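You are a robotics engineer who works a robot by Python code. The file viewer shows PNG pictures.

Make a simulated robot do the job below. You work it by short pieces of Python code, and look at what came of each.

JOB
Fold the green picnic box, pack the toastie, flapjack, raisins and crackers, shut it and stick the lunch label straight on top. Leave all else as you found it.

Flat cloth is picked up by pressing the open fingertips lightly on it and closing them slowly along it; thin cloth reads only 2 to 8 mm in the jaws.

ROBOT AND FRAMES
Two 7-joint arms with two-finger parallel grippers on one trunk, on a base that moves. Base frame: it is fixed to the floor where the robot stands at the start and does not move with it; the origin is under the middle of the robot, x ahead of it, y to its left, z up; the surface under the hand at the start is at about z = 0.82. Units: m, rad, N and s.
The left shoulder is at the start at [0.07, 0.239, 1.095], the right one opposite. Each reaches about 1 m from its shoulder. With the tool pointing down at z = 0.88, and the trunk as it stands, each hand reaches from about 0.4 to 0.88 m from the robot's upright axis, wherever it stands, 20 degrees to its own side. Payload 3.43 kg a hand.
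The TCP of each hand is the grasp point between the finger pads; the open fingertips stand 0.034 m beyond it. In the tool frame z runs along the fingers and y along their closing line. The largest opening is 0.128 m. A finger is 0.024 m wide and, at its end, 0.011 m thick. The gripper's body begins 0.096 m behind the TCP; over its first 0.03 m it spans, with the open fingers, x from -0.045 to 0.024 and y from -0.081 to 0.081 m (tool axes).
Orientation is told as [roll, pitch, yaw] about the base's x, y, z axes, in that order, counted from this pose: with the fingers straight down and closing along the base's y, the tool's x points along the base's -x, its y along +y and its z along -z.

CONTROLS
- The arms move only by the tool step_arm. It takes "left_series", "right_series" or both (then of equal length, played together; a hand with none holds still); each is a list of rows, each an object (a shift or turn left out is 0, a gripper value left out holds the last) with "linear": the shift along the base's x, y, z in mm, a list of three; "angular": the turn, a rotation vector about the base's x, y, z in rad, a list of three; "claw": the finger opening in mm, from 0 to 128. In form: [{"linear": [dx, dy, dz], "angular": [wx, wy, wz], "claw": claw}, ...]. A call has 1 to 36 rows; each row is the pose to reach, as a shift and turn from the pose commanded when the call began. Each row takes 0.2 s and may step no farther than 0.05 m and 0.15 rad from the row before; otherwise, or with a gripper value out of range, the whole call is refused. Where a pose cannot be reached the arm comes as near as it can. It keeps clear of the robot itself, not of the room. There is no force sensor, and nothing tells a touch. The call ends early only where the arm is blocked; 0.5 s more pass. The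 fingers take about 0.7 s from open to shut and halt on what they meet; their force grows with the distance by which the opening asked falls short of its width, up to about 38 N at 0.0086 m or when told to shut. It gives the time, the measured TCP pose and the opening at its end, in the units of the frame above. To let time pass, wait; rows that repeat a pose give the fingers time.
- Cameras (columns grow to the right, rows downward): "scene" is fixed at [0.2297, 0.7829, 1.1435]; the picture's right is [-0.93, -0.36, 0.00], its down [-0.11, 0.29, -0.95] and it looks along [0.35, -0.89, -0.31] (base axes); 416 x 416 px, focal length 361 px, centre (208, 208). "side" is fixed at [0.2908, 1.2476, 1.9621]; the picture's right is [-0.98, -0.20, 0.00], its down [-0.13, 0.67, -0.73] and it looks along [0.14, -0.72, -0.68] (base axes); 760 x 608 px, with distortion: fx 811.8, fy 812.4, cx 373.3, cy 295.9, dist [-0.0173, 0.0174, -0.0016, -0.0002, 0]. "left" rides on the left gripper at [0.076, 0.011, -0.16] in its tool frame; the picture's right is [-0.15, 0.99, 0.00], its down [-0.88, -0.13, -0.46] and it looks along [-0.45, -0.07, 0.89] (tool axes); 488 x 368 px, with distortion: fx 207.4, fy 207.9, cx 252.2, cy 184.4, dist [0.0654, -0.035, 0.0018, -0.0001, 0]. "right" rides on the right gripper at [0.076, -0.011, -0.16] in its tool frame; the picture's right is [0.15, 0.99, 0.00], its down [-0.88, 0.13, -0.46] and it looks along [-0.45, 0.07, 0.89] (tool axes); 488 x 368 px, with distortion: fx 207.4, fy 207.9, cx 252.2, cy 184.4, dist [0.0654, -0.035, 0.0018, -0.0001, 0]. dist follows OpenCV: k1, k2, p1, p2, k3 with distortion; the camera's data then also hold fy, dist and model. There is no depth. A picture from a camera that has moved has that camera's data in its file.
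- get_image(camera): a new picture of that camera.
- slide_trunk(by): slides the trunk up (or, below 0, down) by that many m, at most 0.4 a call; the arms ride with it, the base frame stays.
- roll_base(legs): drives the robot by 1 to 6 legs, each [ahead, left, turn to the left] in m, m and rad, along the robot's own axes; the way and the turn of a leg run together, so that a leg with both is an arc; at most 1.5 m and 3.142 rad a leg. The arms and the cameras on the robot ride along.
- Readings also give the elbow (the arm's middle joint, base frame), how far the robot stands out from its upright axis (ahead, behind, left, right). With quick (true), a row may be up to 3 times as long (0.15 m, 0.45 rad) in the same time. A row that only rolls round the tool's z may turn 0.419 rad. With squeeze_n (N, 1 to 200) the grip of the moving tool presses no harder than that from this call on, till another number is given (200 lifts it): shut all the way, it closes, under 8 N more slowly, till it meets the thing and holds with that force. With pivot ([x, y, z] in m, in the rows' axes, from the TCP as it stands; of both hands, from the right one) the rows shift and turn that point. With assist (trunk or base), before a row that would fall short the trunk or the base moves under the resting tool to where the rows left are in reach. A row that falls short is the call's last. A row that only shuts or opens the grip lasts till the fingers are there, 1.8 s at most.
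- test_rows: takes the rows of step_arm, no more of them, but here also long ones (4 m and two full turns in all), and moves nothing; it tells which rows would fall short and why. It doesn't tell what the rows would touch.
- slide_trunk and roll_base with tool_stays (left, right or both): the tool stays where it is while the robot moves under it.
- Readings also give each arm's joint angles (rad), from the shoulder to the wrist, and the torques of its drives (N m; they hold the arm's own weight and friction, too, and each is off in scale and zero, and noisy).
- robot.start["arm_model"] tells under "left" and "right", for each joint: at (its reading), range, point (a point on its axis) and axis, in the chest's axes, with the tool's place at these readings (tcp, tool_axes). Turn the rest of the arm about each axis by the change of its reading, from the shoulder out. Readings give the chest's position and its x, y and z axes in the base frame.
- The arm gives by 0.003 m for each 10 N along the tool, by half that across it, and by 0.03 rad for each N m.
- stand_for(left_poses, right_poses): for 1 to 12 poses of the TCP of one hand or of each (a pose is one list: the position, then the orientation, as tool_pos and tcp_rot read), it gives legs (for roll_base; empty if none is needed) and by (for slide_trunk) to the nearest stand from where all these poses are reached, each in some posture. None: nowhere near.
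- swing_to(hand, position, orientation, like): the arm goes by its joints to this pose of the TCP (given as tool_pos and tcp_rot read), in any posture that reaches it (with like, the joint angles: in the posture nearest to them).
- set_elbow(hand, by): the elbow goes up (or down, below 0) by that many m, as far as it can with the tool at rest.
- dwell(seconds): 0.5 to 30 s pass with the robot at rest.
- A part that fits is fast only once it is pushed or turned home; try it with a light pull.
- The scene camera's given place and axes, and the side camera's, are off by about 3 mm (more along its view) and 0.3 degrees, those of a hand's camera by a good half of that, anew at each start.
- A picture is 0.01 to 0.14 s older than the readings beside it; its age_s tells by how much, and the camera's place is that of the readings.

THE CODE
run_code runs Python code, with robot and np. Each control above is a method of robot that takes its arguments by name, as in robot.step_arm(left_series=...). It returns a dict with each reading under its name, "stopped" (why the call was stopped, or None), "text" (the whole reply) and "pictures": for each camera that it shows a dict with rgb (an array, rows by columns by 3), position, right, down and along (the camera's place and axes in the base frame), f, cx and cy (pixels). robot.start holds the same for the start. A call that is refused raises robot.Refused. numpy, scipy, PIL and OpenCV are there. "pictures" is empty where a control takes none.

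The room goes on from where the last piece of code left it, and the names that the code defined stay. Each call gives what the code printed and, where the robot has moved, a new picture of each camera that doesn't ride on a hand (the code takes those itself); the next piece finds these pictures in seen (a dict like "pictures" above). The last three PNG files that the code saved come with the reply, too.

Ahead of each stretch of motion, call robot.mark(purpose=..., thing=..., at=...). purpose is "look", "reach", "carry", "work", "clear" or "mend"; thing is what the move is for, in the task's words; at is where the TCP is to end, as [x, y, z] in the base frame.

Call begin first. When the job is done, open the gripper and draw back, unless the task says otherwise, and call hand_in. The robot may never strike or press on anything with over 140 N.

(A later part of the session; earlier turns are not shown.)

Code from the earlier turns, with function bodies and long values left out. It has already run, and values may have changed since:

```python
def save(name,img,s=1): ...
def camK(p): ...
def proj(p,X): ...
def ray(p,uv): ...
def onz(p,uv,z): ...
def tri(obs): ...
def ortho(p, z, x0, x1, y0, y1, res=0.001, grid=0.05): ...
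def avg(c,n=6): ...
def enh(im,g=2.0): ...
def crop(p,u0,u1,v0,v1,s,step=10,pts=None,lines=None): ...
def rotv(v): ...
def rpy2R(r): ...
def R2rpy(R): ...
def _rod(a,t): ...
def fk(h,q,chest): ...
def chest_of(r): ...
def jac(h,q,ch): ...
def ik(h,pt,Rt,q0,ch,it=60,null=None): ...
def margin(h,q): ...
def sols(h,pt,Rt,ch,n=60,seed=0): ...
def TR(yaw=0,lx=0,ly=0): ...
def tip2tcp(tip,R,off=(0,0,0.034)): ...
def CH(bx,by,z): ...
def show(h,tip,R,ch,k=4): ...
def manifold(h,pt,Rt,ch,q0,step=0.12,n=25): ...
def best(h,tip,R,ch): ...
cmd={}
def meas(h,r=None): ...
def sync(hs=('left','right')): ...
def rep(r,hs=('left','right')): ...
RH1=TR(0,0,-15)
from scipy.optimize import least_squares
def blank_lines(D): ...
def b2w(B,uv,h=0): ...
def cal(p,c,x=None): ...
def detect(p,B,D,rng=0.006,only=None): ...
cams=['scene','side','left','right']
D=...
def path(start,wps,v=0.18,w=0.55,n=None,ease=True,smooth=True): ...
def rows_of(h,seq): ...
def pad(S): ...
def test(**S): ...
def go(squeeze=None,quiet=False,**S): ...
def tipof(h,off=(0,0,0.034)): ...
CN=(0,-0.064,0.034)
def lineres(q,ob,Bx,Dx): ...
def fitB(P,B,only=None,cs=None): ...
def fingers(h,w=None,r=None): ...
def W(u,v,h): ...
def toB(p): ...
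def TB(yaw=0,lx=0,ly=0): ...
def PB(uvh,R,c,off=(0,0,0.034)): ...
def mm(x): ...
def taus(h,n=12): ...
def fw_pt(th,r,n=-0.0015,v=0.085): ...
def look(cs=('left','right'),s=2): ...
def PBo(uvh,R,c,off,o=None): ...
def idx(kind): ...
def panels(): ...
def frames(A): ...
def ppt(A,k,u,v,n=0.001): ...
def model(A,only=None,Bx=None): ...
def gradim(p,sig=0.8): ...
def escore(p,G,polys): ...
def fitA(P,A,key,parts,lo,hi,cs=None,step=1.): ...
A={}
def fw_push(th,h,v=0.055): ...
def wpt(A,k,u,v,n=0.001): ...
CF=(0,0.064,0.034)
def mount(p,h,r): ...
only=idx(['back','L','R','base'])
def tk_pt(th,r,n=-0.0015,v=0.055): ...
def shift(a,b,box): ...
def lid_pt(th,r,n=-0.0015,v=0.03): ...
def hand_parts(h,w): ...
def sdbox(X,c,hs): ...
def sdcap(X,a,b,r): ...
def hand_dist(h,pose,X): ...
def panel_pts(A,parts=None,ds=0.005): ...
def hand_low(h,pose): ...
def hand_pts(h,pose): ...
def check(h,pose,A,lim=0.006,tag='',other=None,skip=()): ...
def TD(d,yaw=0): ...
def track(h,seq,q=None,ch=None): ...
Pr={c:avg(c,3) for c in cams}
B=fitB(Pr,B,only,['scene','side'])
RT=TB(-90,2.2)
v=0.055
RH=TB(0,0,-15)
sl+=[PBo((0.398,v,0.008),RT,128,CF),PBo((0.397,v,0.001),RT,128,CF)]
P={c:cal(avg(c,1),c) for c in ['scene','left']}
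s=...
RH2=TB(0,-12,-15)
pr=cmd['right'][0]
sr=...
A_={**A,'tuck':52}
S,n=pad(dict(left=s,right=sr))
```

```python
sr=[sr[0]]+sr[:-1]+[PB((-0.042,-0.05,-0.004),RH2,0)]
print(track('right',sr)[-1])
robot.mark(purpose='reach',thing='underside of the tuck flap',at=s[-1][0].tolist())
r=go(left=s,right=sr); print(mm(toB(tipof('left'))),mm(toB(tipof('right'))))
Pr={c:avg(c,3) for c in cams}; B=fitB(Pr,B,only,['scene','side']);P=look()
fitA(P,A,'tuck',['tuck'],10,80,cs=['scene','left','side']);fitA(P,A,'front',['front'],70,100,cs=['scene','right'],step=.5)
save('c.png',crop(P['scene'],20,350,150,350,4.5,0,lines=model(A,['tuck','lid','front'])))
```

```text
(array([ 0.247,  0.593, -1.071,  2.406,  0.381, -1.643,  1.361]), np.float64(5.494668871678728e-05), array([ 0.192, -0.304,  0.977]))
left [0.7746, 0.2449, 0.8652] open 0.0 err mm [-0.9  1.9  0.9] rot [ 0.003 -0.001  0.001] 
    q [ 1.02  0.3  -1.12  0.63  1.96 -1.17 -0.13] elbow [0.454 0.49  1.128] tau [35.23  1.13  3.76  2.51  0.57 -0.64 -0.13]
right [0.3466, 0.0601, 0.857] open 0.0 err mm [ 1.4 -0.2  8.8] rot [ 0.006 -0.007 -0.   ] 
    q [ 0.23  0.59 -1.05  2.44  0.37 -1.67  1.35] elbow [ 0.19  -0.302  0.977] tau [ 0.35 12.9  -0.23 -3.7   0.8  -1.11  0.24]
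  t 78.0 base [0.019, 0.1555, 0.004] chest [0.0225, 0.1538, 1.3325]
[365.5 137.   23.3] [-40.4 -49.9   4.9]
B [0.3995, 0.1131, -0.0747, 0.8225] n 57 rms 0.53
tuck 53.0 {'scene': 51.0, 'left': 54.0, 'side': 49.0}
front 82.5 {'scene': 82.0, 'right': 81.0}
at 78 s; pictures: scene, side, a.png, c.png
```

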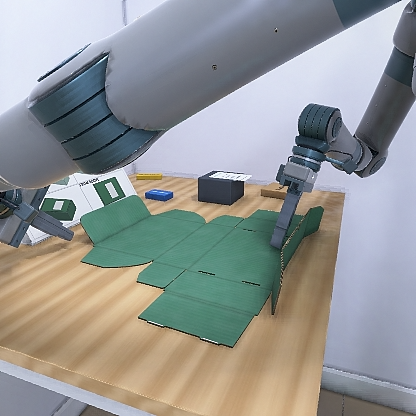

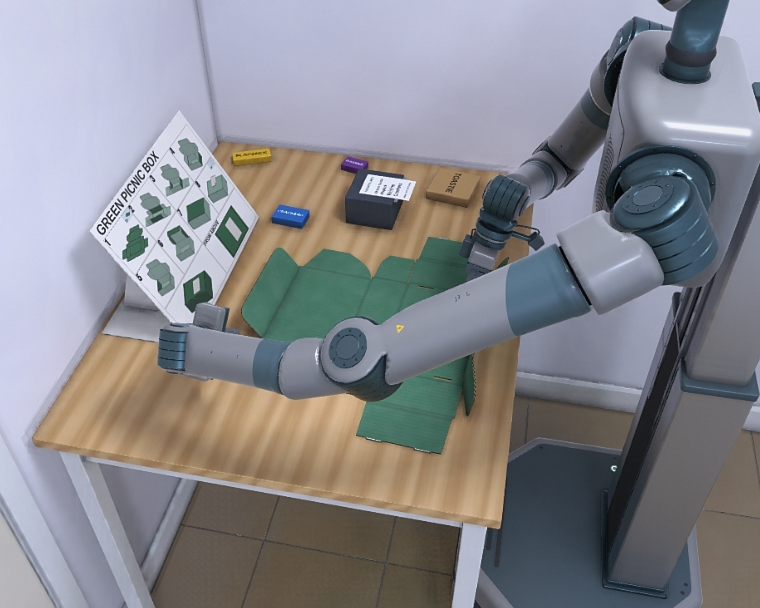

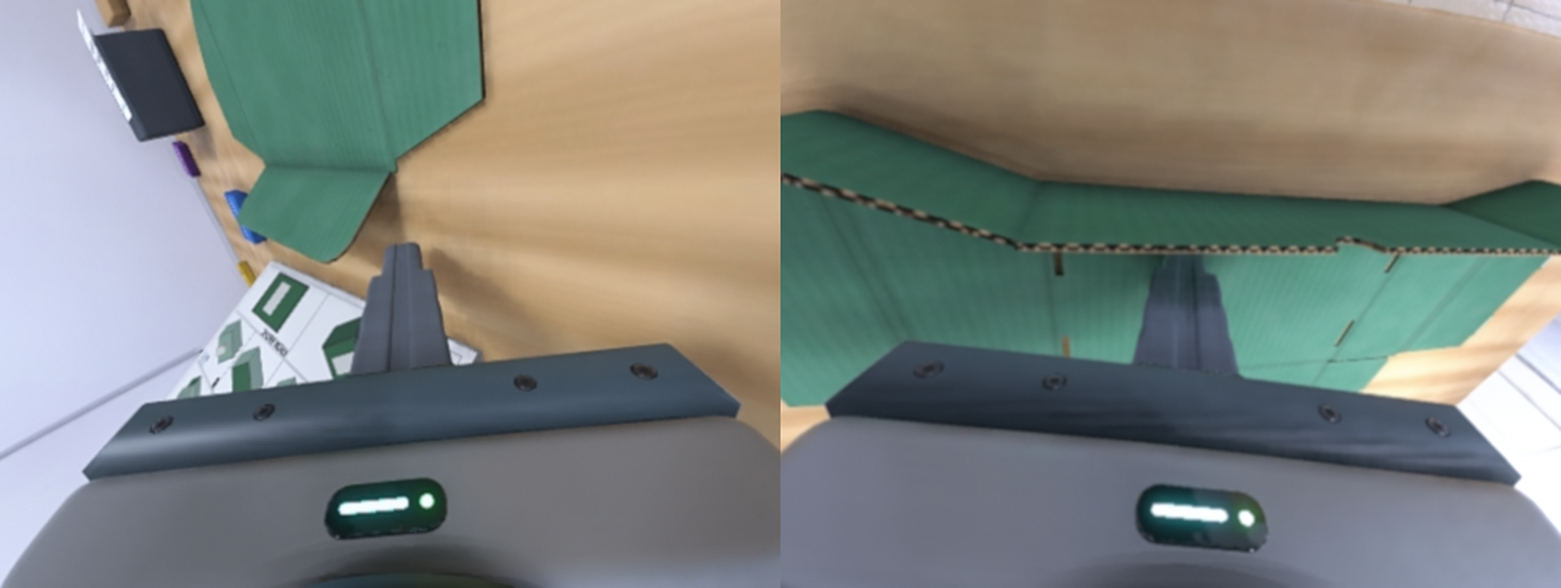

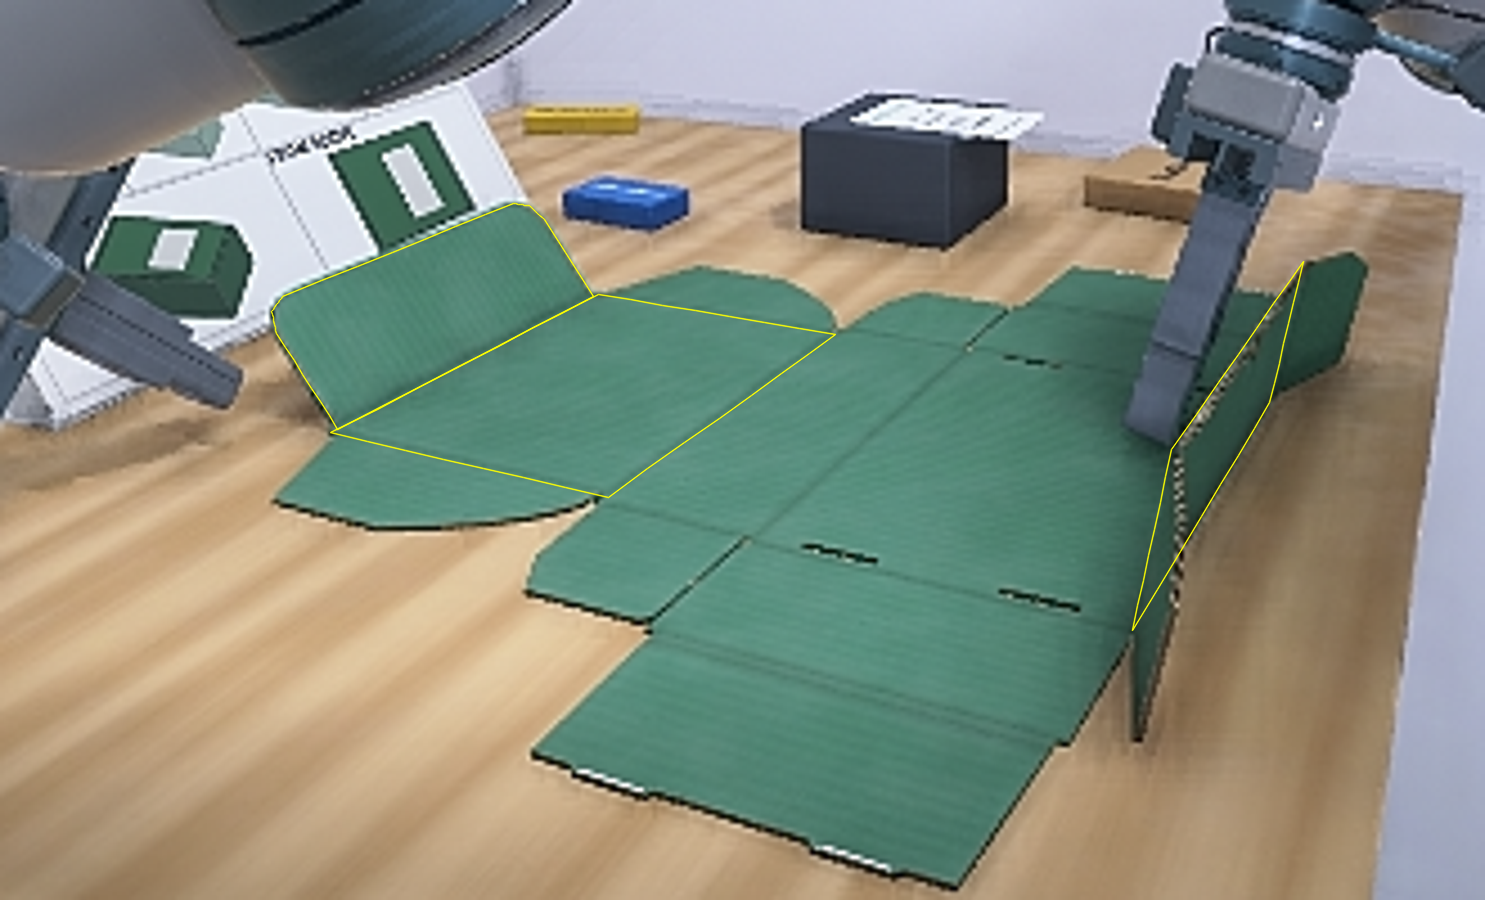

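```python
OFF=np.array([0.001,-0.0015,-0.0012]);QO=(0.012,-0.011,0.011)
def pol(rho,psi,v): return (D['a']+rho*np.cos(np.radians(psi)),v,0.001+rho*np.sin(np.radians(psi)))
def dd(du,dh=0.643): return TD((du,np.sqrt(1-du*du-dh*dh),dh))
s=path(cmd['left'],[PBo((0.366,0.097,0.0125),dd(-0.08),0,(0,0,.034))],v=0.08)
wp=[PBo(pol(rho,psi,vv),dd(du),0,QO) for rho,psi,vv,du in ((0.270,9,0.109,-0.08),(0.265,14,0.108,-0.06),(0.256,23,0.106,0),(0.247,35,0.104,0.08),(0.241,50,0.103,0.17),(0.237,63,0.102,0.25),(0.234,72,0.102,0.3))]
s+=path(s[-1],wp,v=0.13)
print(len(s));
for q,e,el in track('left',s)[::4]: print(q.round(2),el,round(e,4))
check('left',s[2],A,0.006,'entry')
check('left',s[-1],{**A,'back':48,'lid':33},0.01,'end')
if test(left=s):
    robot.mark(purpose='work',thing='lid and back wall of the green picnic box',at=s[-1][0].tolist())
    r=go(left=s); P=look(); A.update(back=50,lid=30);save('c.png',crop(P['scene'],50,330,50,350,4,0,lines=model(A,['tuck','lid','back','flL','ebL'])))
```

```text
16
[ 1.03  0.25 -1.11  0.54  1.97 -1.18 -0.17] [0.457 0.47  1.128] 0.0
[ 1.01  0.26 -1.14  0.66  1.94 -1.11 -0.07] [0.452 0.475 1.121] 0.0
[ 1.06  0.43 -1.19  1.07  1.95 -1.19  0.29] [0.445 0.544 1.148] 0.0
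[ 1.11  0.56 -1.22  1.39  1.99 -1.27  0.57] [0.433 0.592 1.173] 0.0
entry tip+/table 3.8
end tip+/lid -4.6; fing+/lid 4.8; tip-/lid -4.9; fing-/lid 5.2; tip+/tuck 1.3; fing+/tuck 7.7; tip-/tuck -5.0; fing-/tuck 6.6; tip+/flL -3.7; fing+/flL 3.6; tip-/flL 7.3
TEST 16 rows: every row is in reach
left [0.5754, 0.2161, 1.0401] open 0.0 err mm [-0.3  1.5  2. ] rot [-0.    -0.001  0.003] 
    q [ 1.14  0.64 -1.26  1.61  2.04 -1.27  0.72] elbow [0.424 0.622 1.191] tau [28.9   1.28  8.07  1.58  0.83 -0.84 -0.16]
right [0.3465, 0.0602, 0.857] open 0.0 err mm [ 1.3 -0.1  8.8] rot [ 0.005 -0.007 -0.   ] 
    q [ 0.24  0.59 -1.06  2.44  0.38 -1.67  1.36] elbow [ 0.193 -0.301  0.975] tau [ 0.29 12.53  0.82 -2.82  0.8  -1.15  0.23]
  t 81.9 base [0.019, 0.1555, 0.004] chest [0.0223, 0.1541, 1.3325]
at 82 s; pictures: scene, side, a.png, c.png
```

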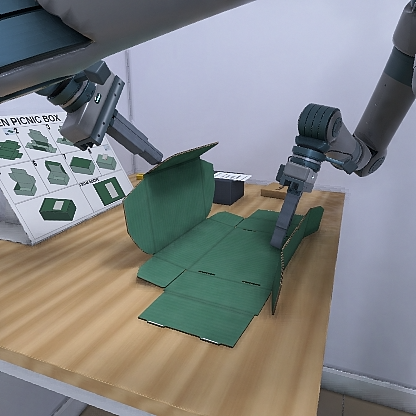

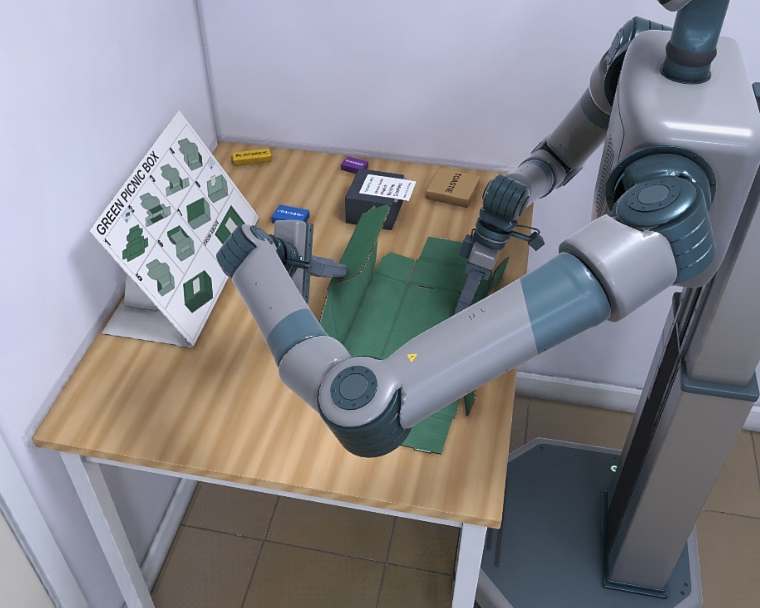

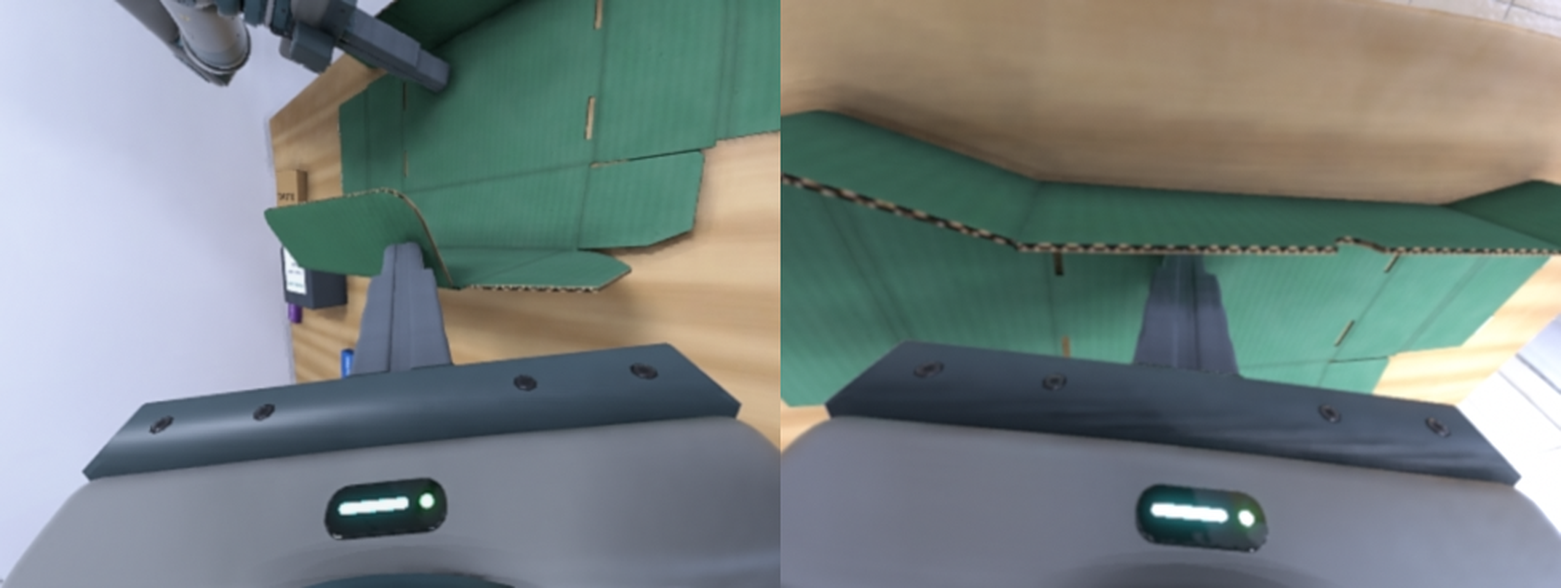

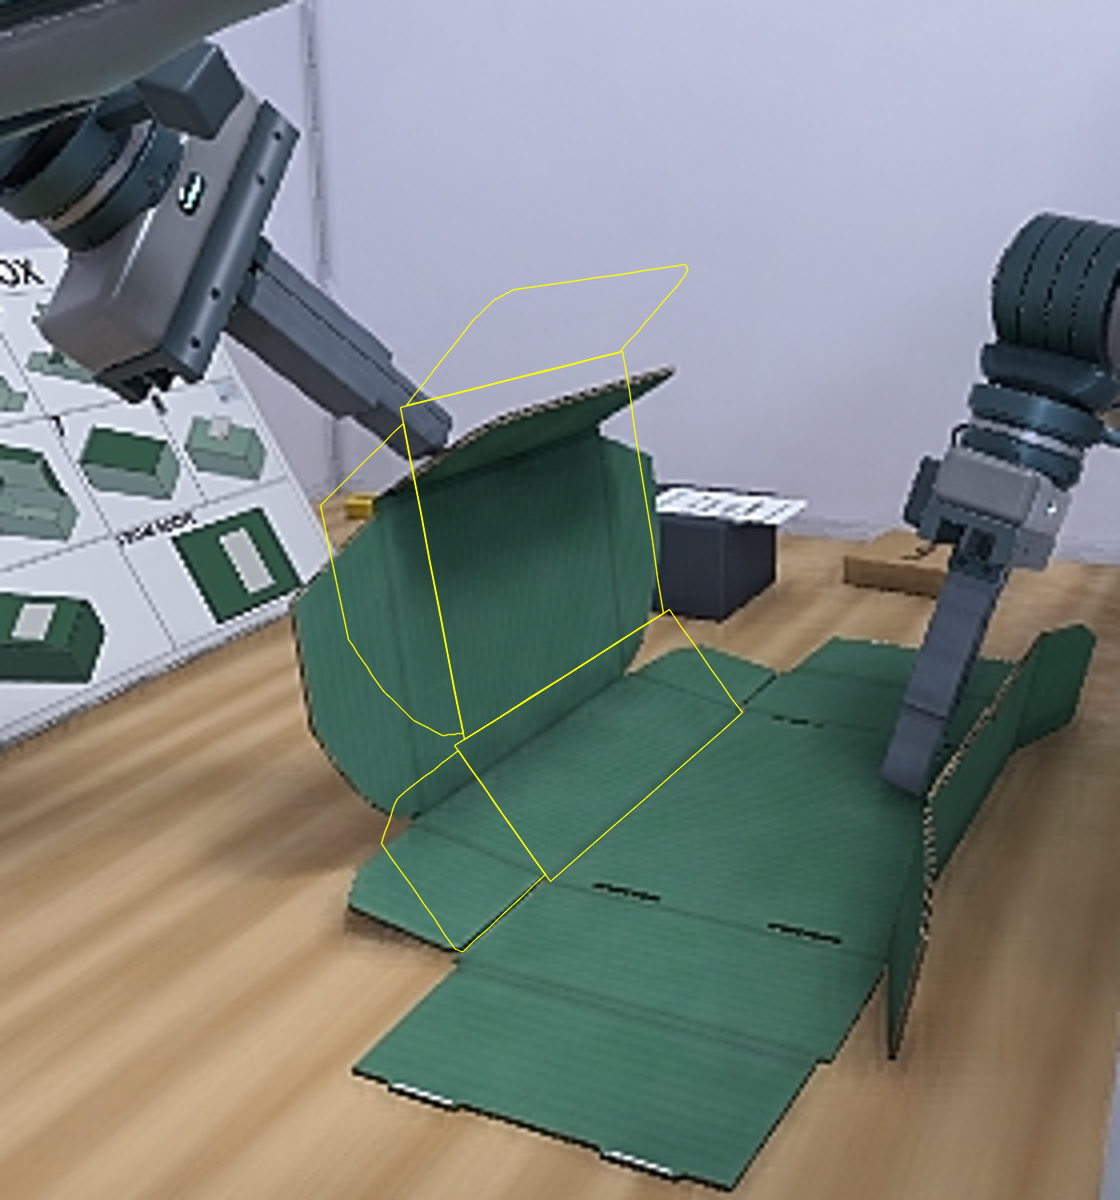

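```python
def fitpts(obs,keys,A,fitB_=False):
    """obs: (picture, (u,v) px, panel, (pu,pv))"""
    def f(x):
        A_={**A,**dict(zip(keys,x))};return np.concatenate([proj(p,wpt(A_,k,*q))-np.array(uv) for p,uv,k,q in obs])
    s=least_squares(f,[A.get(k,0) for k in keys]);A.update({k:round(float(v),1) for k,v in zip(keys,s.x)});print({k:A[k] for k in keys},s.fun.round(1))
def px(x,y,u0,v0,s): return (x/s+u0-.5,y/s+v0-.5)
S_=P['scene'];c=lambda x,y:px(x,y,50,50,4)
A.update(back=10,lid=75,tuck=55)
fitpts([(S_,c(349,908),'ebL',(.1415,.2)),(S_,c(296,603),'flL',(.288,.183)),(S_,c(381,497),'lid',(.3193,.1143)),(S_,c(672,371),'tuck',(.388,-.102)),(S_,c(652,460),'flR',(.288,-.183)),(S_,c(413,817),'lid',(.1597,.1143))],['back','lid','tuck'],A)
KO=(0.012,0.011,0.034);K=toB(tipof('left',KO));T=frames(A)['tuck'];print('K',mm(K),'in tuck frame',mm(T[0].T@(K-T[1])))
save('c.png',crop(P['scene'],50,330,50,350,4,0,lines=model(A,['tuck','lid','back','flL','ebL'])))
```

```text
{'back': 9.7, 'lid': 74.5, 'tuck': 60.7} [-0.6 -0.2 -0.6  0.3 -0.9  1.   1.4 -0.8  0.1 -0.6  2.   0.3]
K [144.8 101.1 194.1] in tuck frame [355.9 101.1   0.9]
at 82 s; pictures: c.png
```

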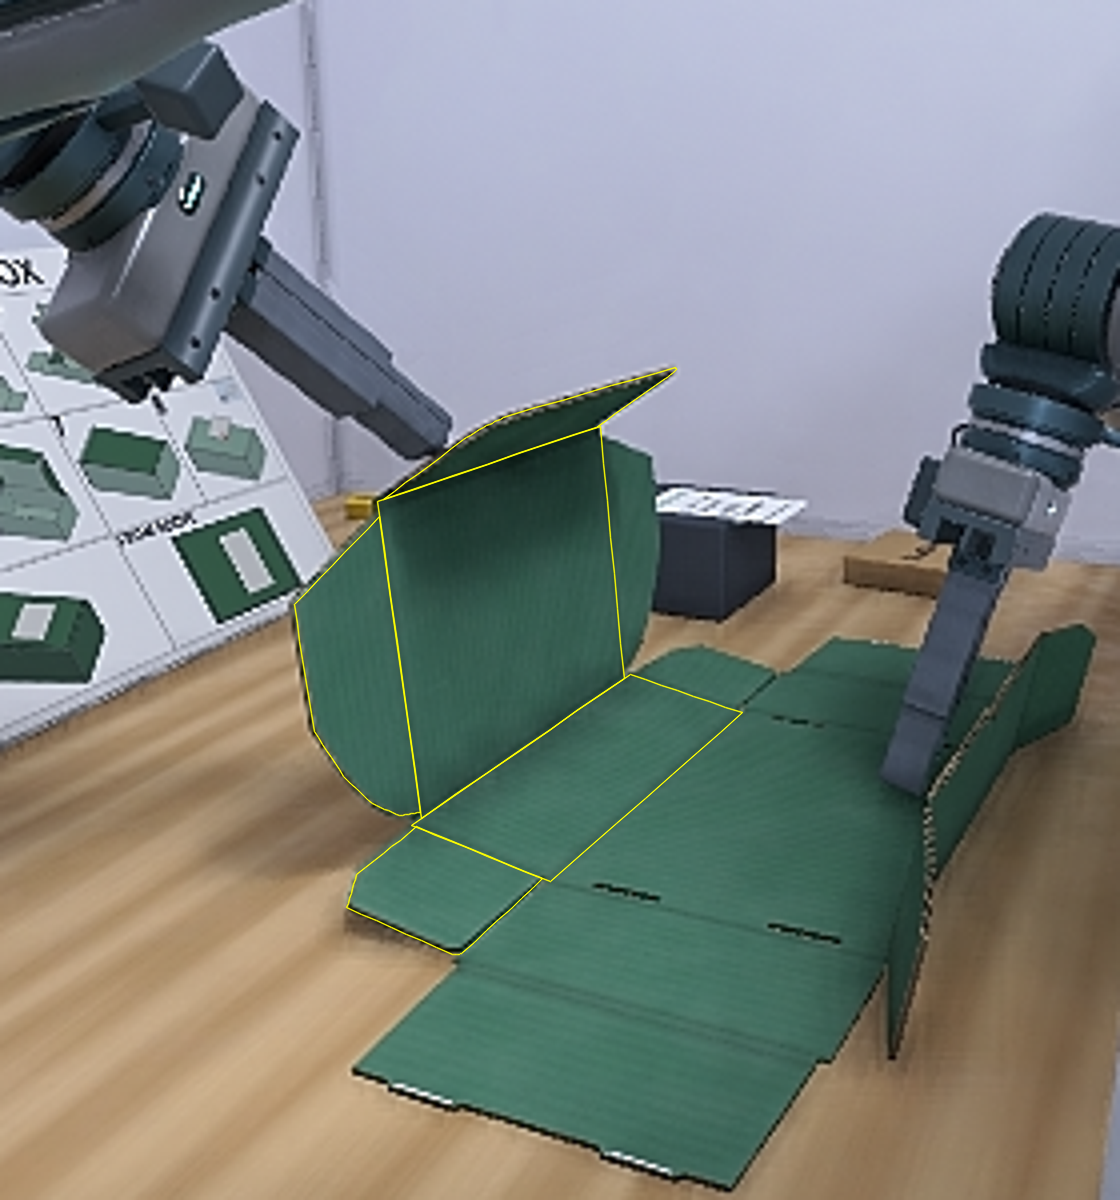

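```python
wp=[PBo(q,dd(du,dh),0,KO) for q,du,dh in (((0.165,0.094,0.184),0.31,0.64),((0.188,0.088,0.168),0.33,0.63),((0.191,0.086,0.13),0.36,0.61),((0.184,0.085,0.085),0.40,0.58),((0.179,0.085,0.05),0.43,0.56))]
s=path(cmd['left'],wp,v=0.09)
check('left',s[-1],{**A,'back':8,'lid':56},0.01,'end')
if test(left=s):
    robot.mark(purpose='work',thing='back wall of the green picnic box',at=s[-1][0].tolist())
    r=go(left=s); P=look(); A.update(back=10,lid=53,tuck=52);save('c.png',crop(P['scene'],50,330,50,350,4,0,lines=model(A,['tuck','lid','back','flL','ebL'])))
```

```text
end tip+/lid 1.5; fing+/lid 5.8; tip-/lid 0.3; fing-/lid 3.7; tip+/flL 9.8; fing+/flL 8.3; fing-/flL 8.3; rail/flL 9.7
TEST 11 rows: every row is in reach
left [0.6109, 0.1959, 0.8925] open 0.0 err mm [-2.8  0.8  2. ] rot [ 0.001 -0.001  0.001] 
    q [ 1.    0.37 -1.29  1.    2.08 -1.44  0.35] elbow [0.444 0.518 1.12 ] tau [31.41  0.24  5.82  1.99  0.9  -0.94 -0.06]
right [0.3464, 0.0601, 0.857] open 0.0 err mm [ 1.2 -0.2  8.8] rot [ 0.006 -0.007 -0.   ] 
    q [ 0.24  0.59 -1.06  2.44  0.38 -1.66  1.36] elbow [ 0.191 -0.302  0.977] tau [ 0.02 13.21  0.28 -3.69  0.8  -0.97  0.3 ]
  t 84.7 base [0.019, 0.1555, 0.004] chest [0.0223, 0.1537, 1.333]
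at 85 s; pictures: scene, side, a.png, c.png
```

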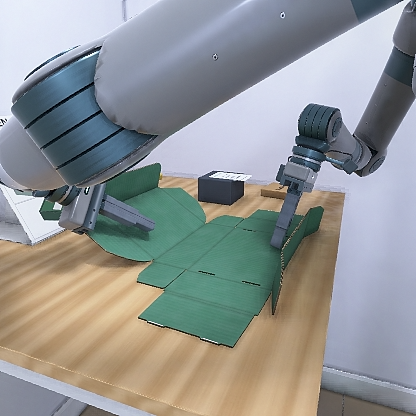

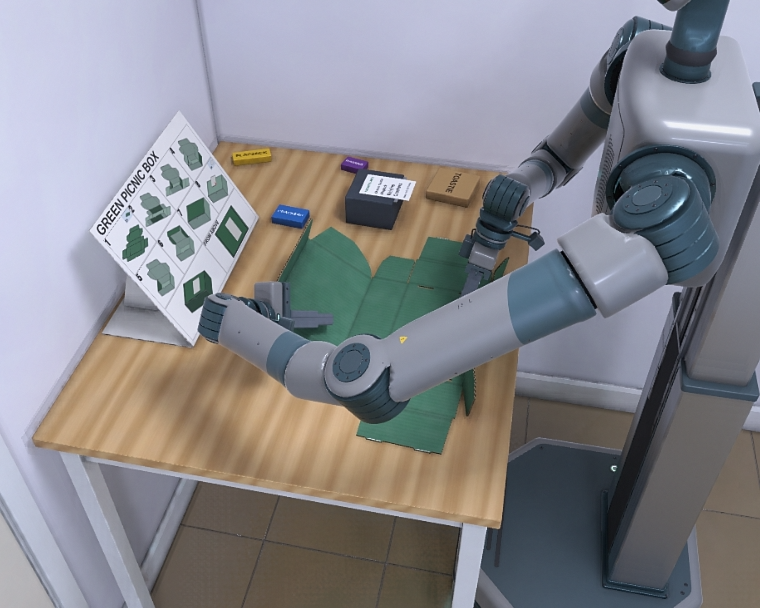

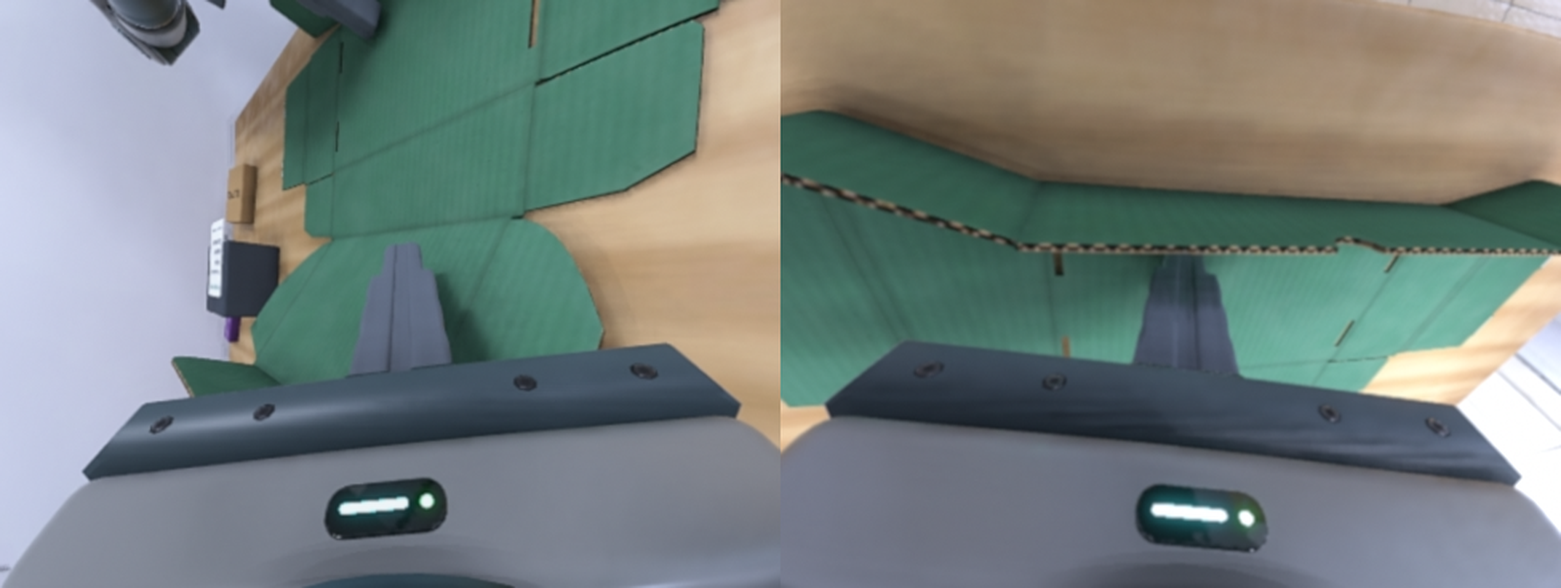

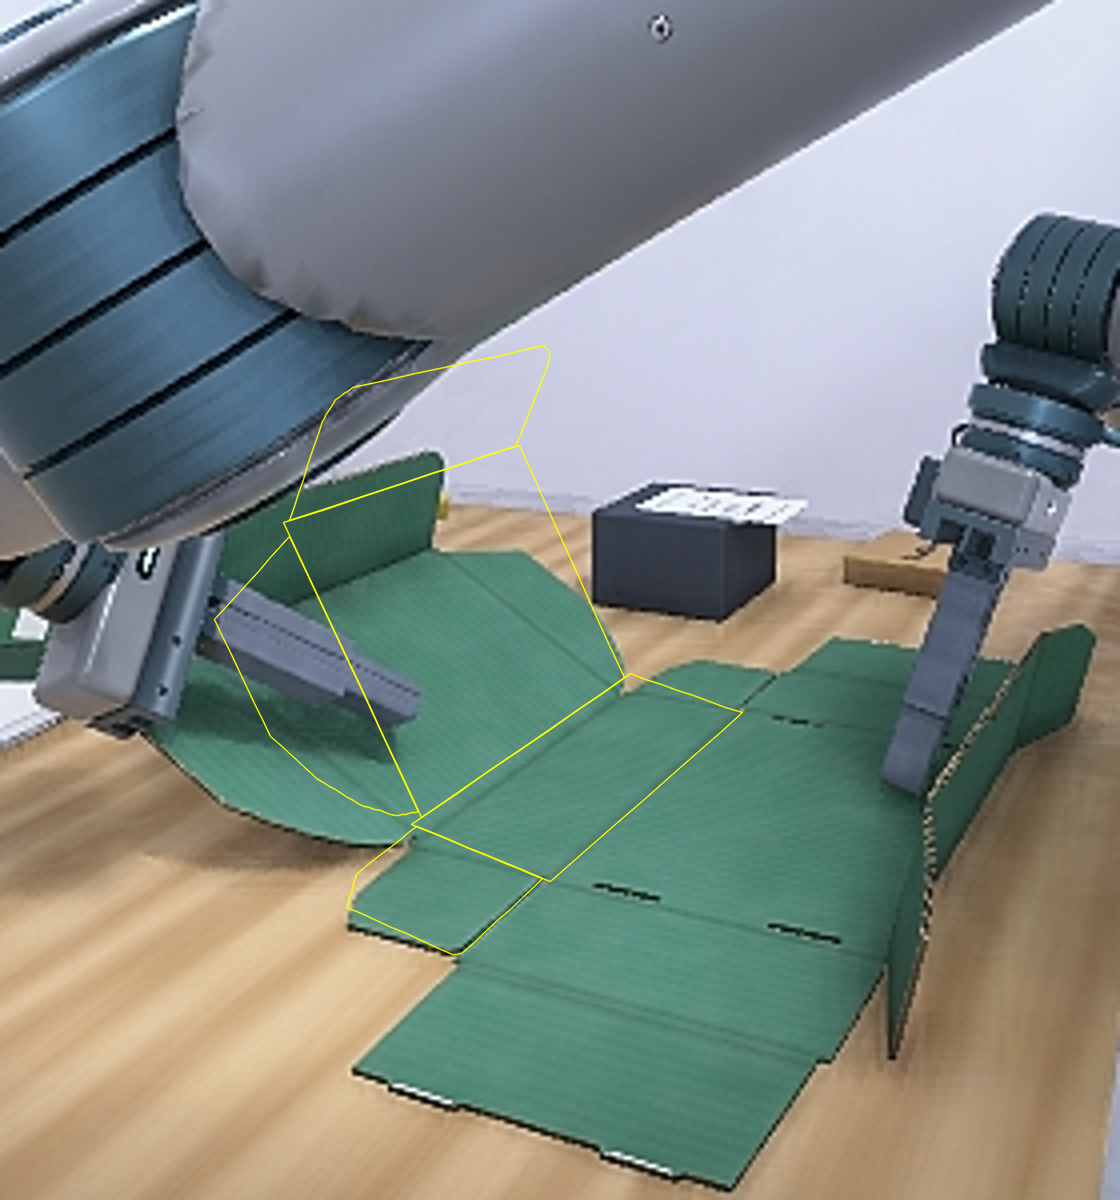

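```python
A.update(back=0,lid=25,tuck=56);S_=P['scene']
fitpts([(S_,c(349,924),'ebL',(.1415,.2)),(S_,c(428,549),'lid',(.3193,-.1143)),(S_,c(438,452),'tuck',(.388,-.102)),(S_,c(524,552),'flR',(.288,-.183)),(S_,c(226,802),'flL',(.23,.183))],['back','lid','tuck'],A)
def hook_state(pose,A0,ratio=1.0):
    """rough rest shape of back wall and lid on the finger (no friction)"""
    best=None;Y0=None
    for th in np.arange(0,150,2.):
        lo,hi=-40,120
        tips=(np.array([[x,y,.034] for x in(-.012,.012) for y in(-.011,.011)])@pose[1].T+pose[0]);Tb=np.array([toB(t) for t in tips])[:,[0,2]]
        Hh=np.array([D['a'],.001]);e=np.array([np.cos(np.radians(th)),np.sin(np.radians(th))]);Lc=Hh+.0785*e
        rel=Tb-Hh;rad=rel@e;nn=rel@[-e[1],e[0]]
        if ((rad<.0785)&(nn>0)).any(): continue
        r2=Tb-Lc;ph=np.degrees(np.arctan2(r2@[-e[1],e[0]],r2@e))[rad>=.0785]
        ph=max(ph.max() if len(ph) else -90,28);al=np.radians(th+ph)
        E=.5*.2*np.radians(th)**2*(1 if th<40 else .8)+.5*.22*np.radians(ph-33)**2+.05*e[1]+.04*np.sin(al)
        if best is None or E<best[0]: best=(E,th,ph)
    return {**A0,'back':best[1],'lid':best[2]}
TIP=(0,0,.034)
wp=[PBo((0.19,0.17,0.06),dd(0.3,0.54),0,TIP),PBo((0.225,0.21,0.035),dd(0.12,0.5),0,TIP),PBo((0.25,0.205,0.0145),dd(0.05,0.48),0,TIP),PBo((0.243,0.16,0.0145),dd(0.08,0.48),0,TIP),PBo((0.222,0.115,0.017),dd(0.2,0.48),0,TIP),PBo((0.203,0.092,0.028),dd(0.3,0.48),0,TIP)]
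wp+=[PBo(pol(rho,psi,0.088),dd(du,dh),0,TIP) for rho,psi,du,dh in ((0.112,28,0.36,0.48),(0.097,42,0.4,0.5),(0.08,56,0.4,0.53),(0.068,70,0.38,0.56))]
s=path(cmd['left'],wp,v=0.09)
for i,x in enumerate(s):
    if i<10: check('left',x,A,0.004,i)
    elif i%2==0: A_=hook_state(x,A);check('left',x,A_,0.002,(i,A_['back'],round(A_['lid'])))
for q,e,el in track('left',s)[::4]: print(q.round(2),el,round(e,4))
test(left=s)
```

```text
{'back': 1.9, 'lid': 27.6, 'tuck': 73.4} [-0.7 -0.2  1.1 -0.1 -0.1  0.2 -0.7 -0.  -0.4  0.2]
0 clear
1 clear
2 clear
3 clear
4 clear
5 clear
6 clear
7 clear
8 clear
9 clear
(10, np.float64(0.0), 28) clear
(12, np.float64(0.0), 28) clear
(14, np.float64(0.0), 28) fing+/flL -1.2; tip-/flL -0.4; fing-/flL -8.5
(16, np.float64(0.0), 31) tip-/lid -2.8; tip+/flL -0.7; fing+/flL -9.3; tip-/flL -5.3; fing-/flL -6.9
(18, np.float64(12.0), 38) tip-/lid -0.9; fing-/lid -4.0; fing+/flL -1.6; tip-/flL -0.4; fing-/flL -7.5; rail/flL 0.3
(20, np.float64(30.0), 46) tip+/lid 0.4; tip-/lid 0.6
(22, np.float64(60.0), 28) tip+/back -0.0; tip+/lid -0.1; tip-/lid 1.2
(24, np.float64(80.0), 28) tip+/back 1.4; tip-/back 1.7
[ 1.    0.37 -1.28  0.97  2.09 -1.45  0.31] [0.439 0.519 1.12 ] 0.0
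[ 0.95  0.54 -1.22  1.08  2.11 -1.41  0.21] [0.407 0.584 1.12 ] 0.0
[ 0.87  0.6  -1.12  0.99  2.16 -1.34 -0.05] [0.381 0.608 1.105] 0.0
[ 0.84  0.5  -1.09  0.89  2.16 -1.27 -0.13] [0.389 0.573 1.087] 0.0
[ 0.88  0.42 -1.17  0.91  2.14 -1.33  0.04] [0.409 0.537 1.087] 0.0
[ 0.93  0.47 -1.24  1.13  2.13 -1.38  0.3 ] [0.412 0.557 1.105] 0.0
[ 0.9   0.59 -1.29  1.45  2.04 -1.24  0.48] [0.386 0.606 1.11 ] 0.0
TEST 25 rows: every row is in reach
at 85 s; pictures: scene, side
```

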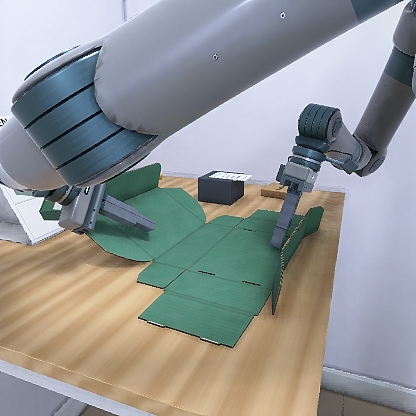

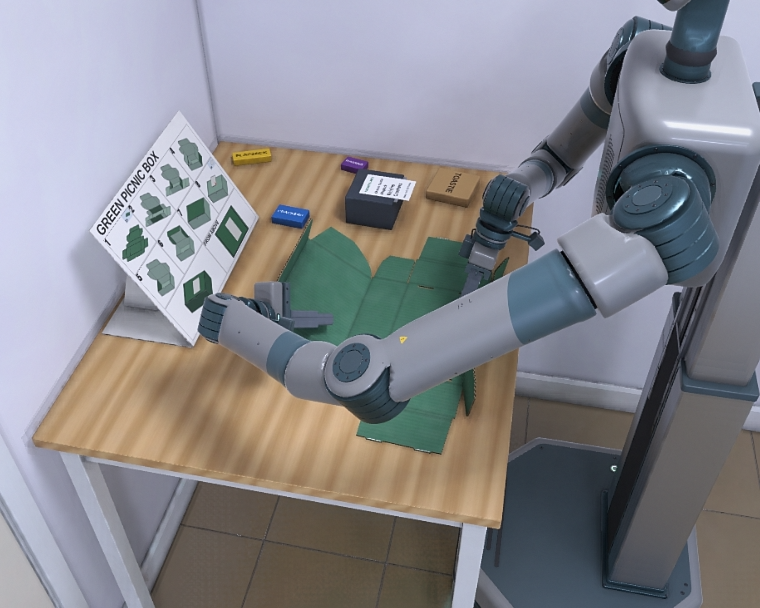

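```python
robot.mark(purpose='mend',thing='back wall of the green picnic box',at=s[-1][0].tolist())
r=go(left=s); P=look(); A.update(back=80,lid=28);save('c.png',crop(P['scene'],80,340,50,350,4,0,lines=model(A,['tuck','lid','back','flL','ebL'])))
```

```text
left [0.5432, 0.2195, 0.9254] open 0.0 err mm [16.9  4.  22.7] rot [-0.023 -0.005  0.03 ] 
    q [ 0.93  0.62 -1.28  1.47  2.08 -1.23  0.49] elbow [0.389 0.614 1.123] tau [-11.46  -5.49 -19.25   5.31  -3.72  -5.09  -0.42]
right [0.3397, 0.0578, 0.8575] open 0.0 err mm [-5.5 -2.5  9.3] rot [-0.004 -0.014 -0.   ] 
    q [ 0.23  0.6  -1.07  2.45  0.36 -1.67  1.36] elbow [ 0.191 -0.306  0.979] tau [ 9.88  7.24  4.34 -6.4  -0.83  1.05  0.24]
  t 90.1 base [0.0192, 0.1555, 0.004] chest [0.0209, 0.1525, 1.3344]
at 90 s; pictures: scene, side, a.png, c.png
```

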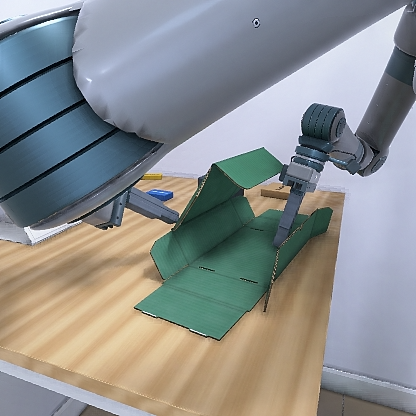

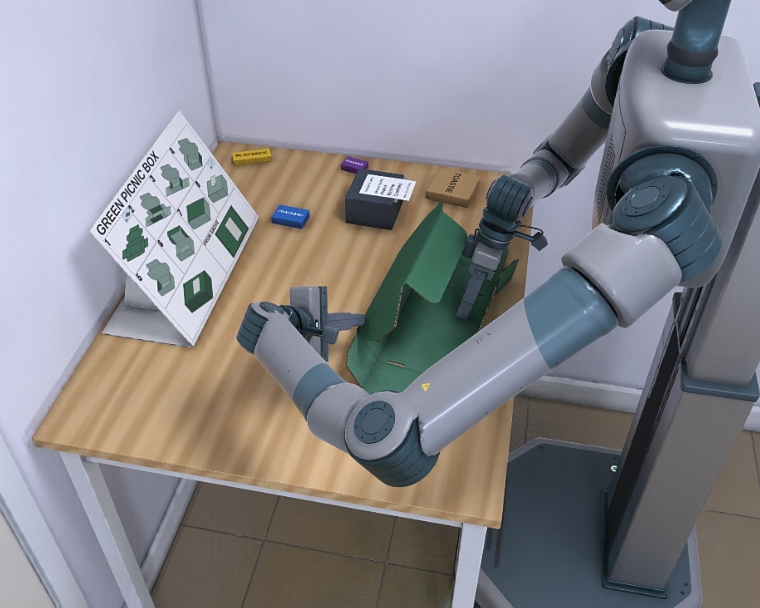

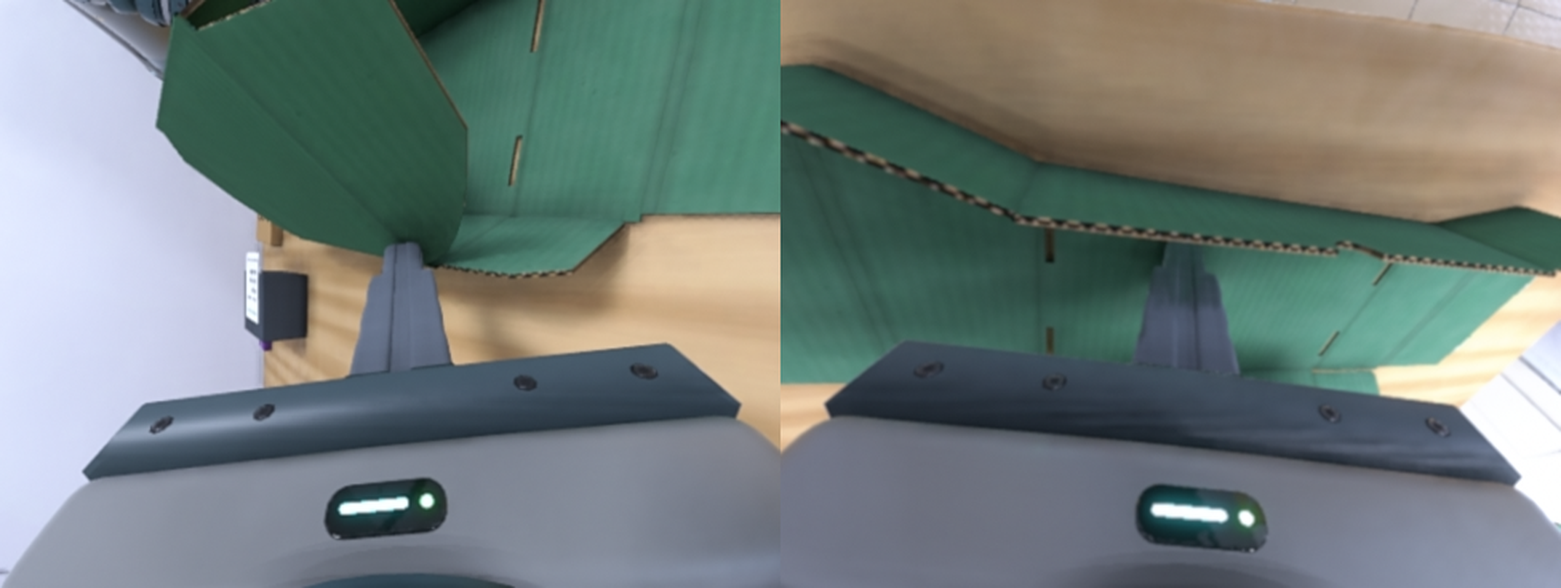

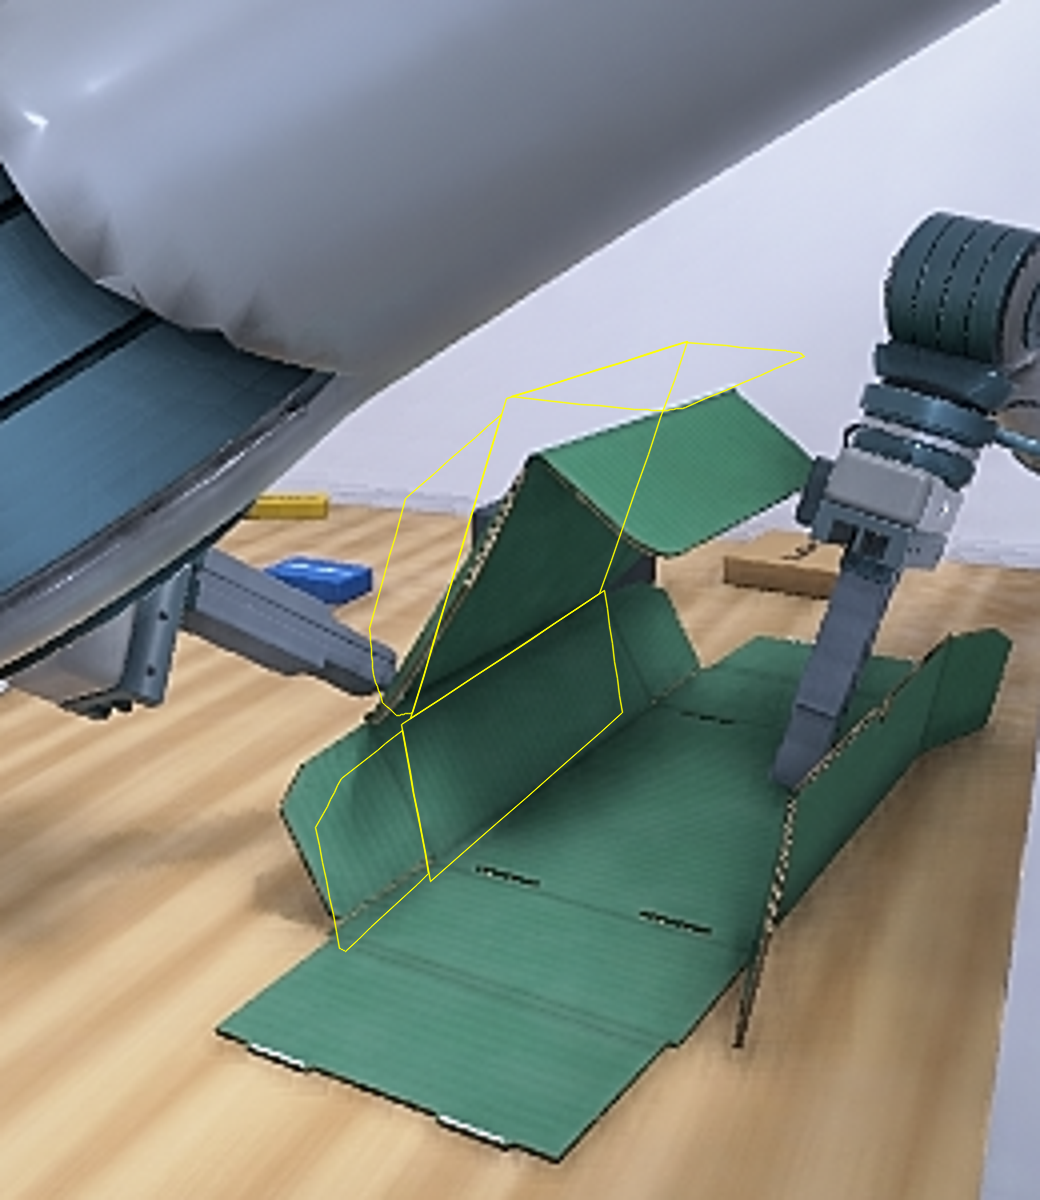

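```python
pm,Rm=meas('left');pc,Rc,_=cmd['left']
s=[[pc+(pm-OFF*-1-pc)*f,Rc,0] for f in (0.45,0.8,0.88)]
print([mm(x[0]-pc) for x in s])
robot.mark(purpose='mend',thing='back wall of the green picnic box',at=s[-1][0].tolist())
r=go(left=s); P=look()
save('b.png',crop(P['scene'],120,350,130,350,6,10));save('c.png',crop(P['left'],200,420,80,200,7,10))
```

```text
[array([8.1, 1.1, 9.7]), array([14.3,  2. , 17.2]), array([15.8,  2.2, 18.9])]
left [0.5428, 0.2192, 0.9278] open 0.0 err mm [0.7 1.5 6.2] rot [ 0.002 -0.     0.005] 
    q [ 0.95  0.6  -1.29  1.46  2.07 -1.26  0.51] elbow [0.397 0.606 1.128] tau [21.43 -1.65  3.36  4.22  1.06 -1.44 -0.04]
right [0.3402, 0.0578, 0.8575] open 0.0 err mm [-5.  -2.5  9.3] rot [-0.003 -0.001  0.003] 
    q [ 0.24  0.59 -1.06  2.44  0.38 -1.68  1.36] elbow [ 0.193 -0.305  0.978] tau [ 8.32  7.97  3.3  -4.85 -0.8   0.86  0.21]
  t 91.0 base [0.0186, 0.1554, 0.004] chest [0.0215, 0.1519, 1.333]
at 91 s; pictures: scene, side, a.png, b.png, c.png
```

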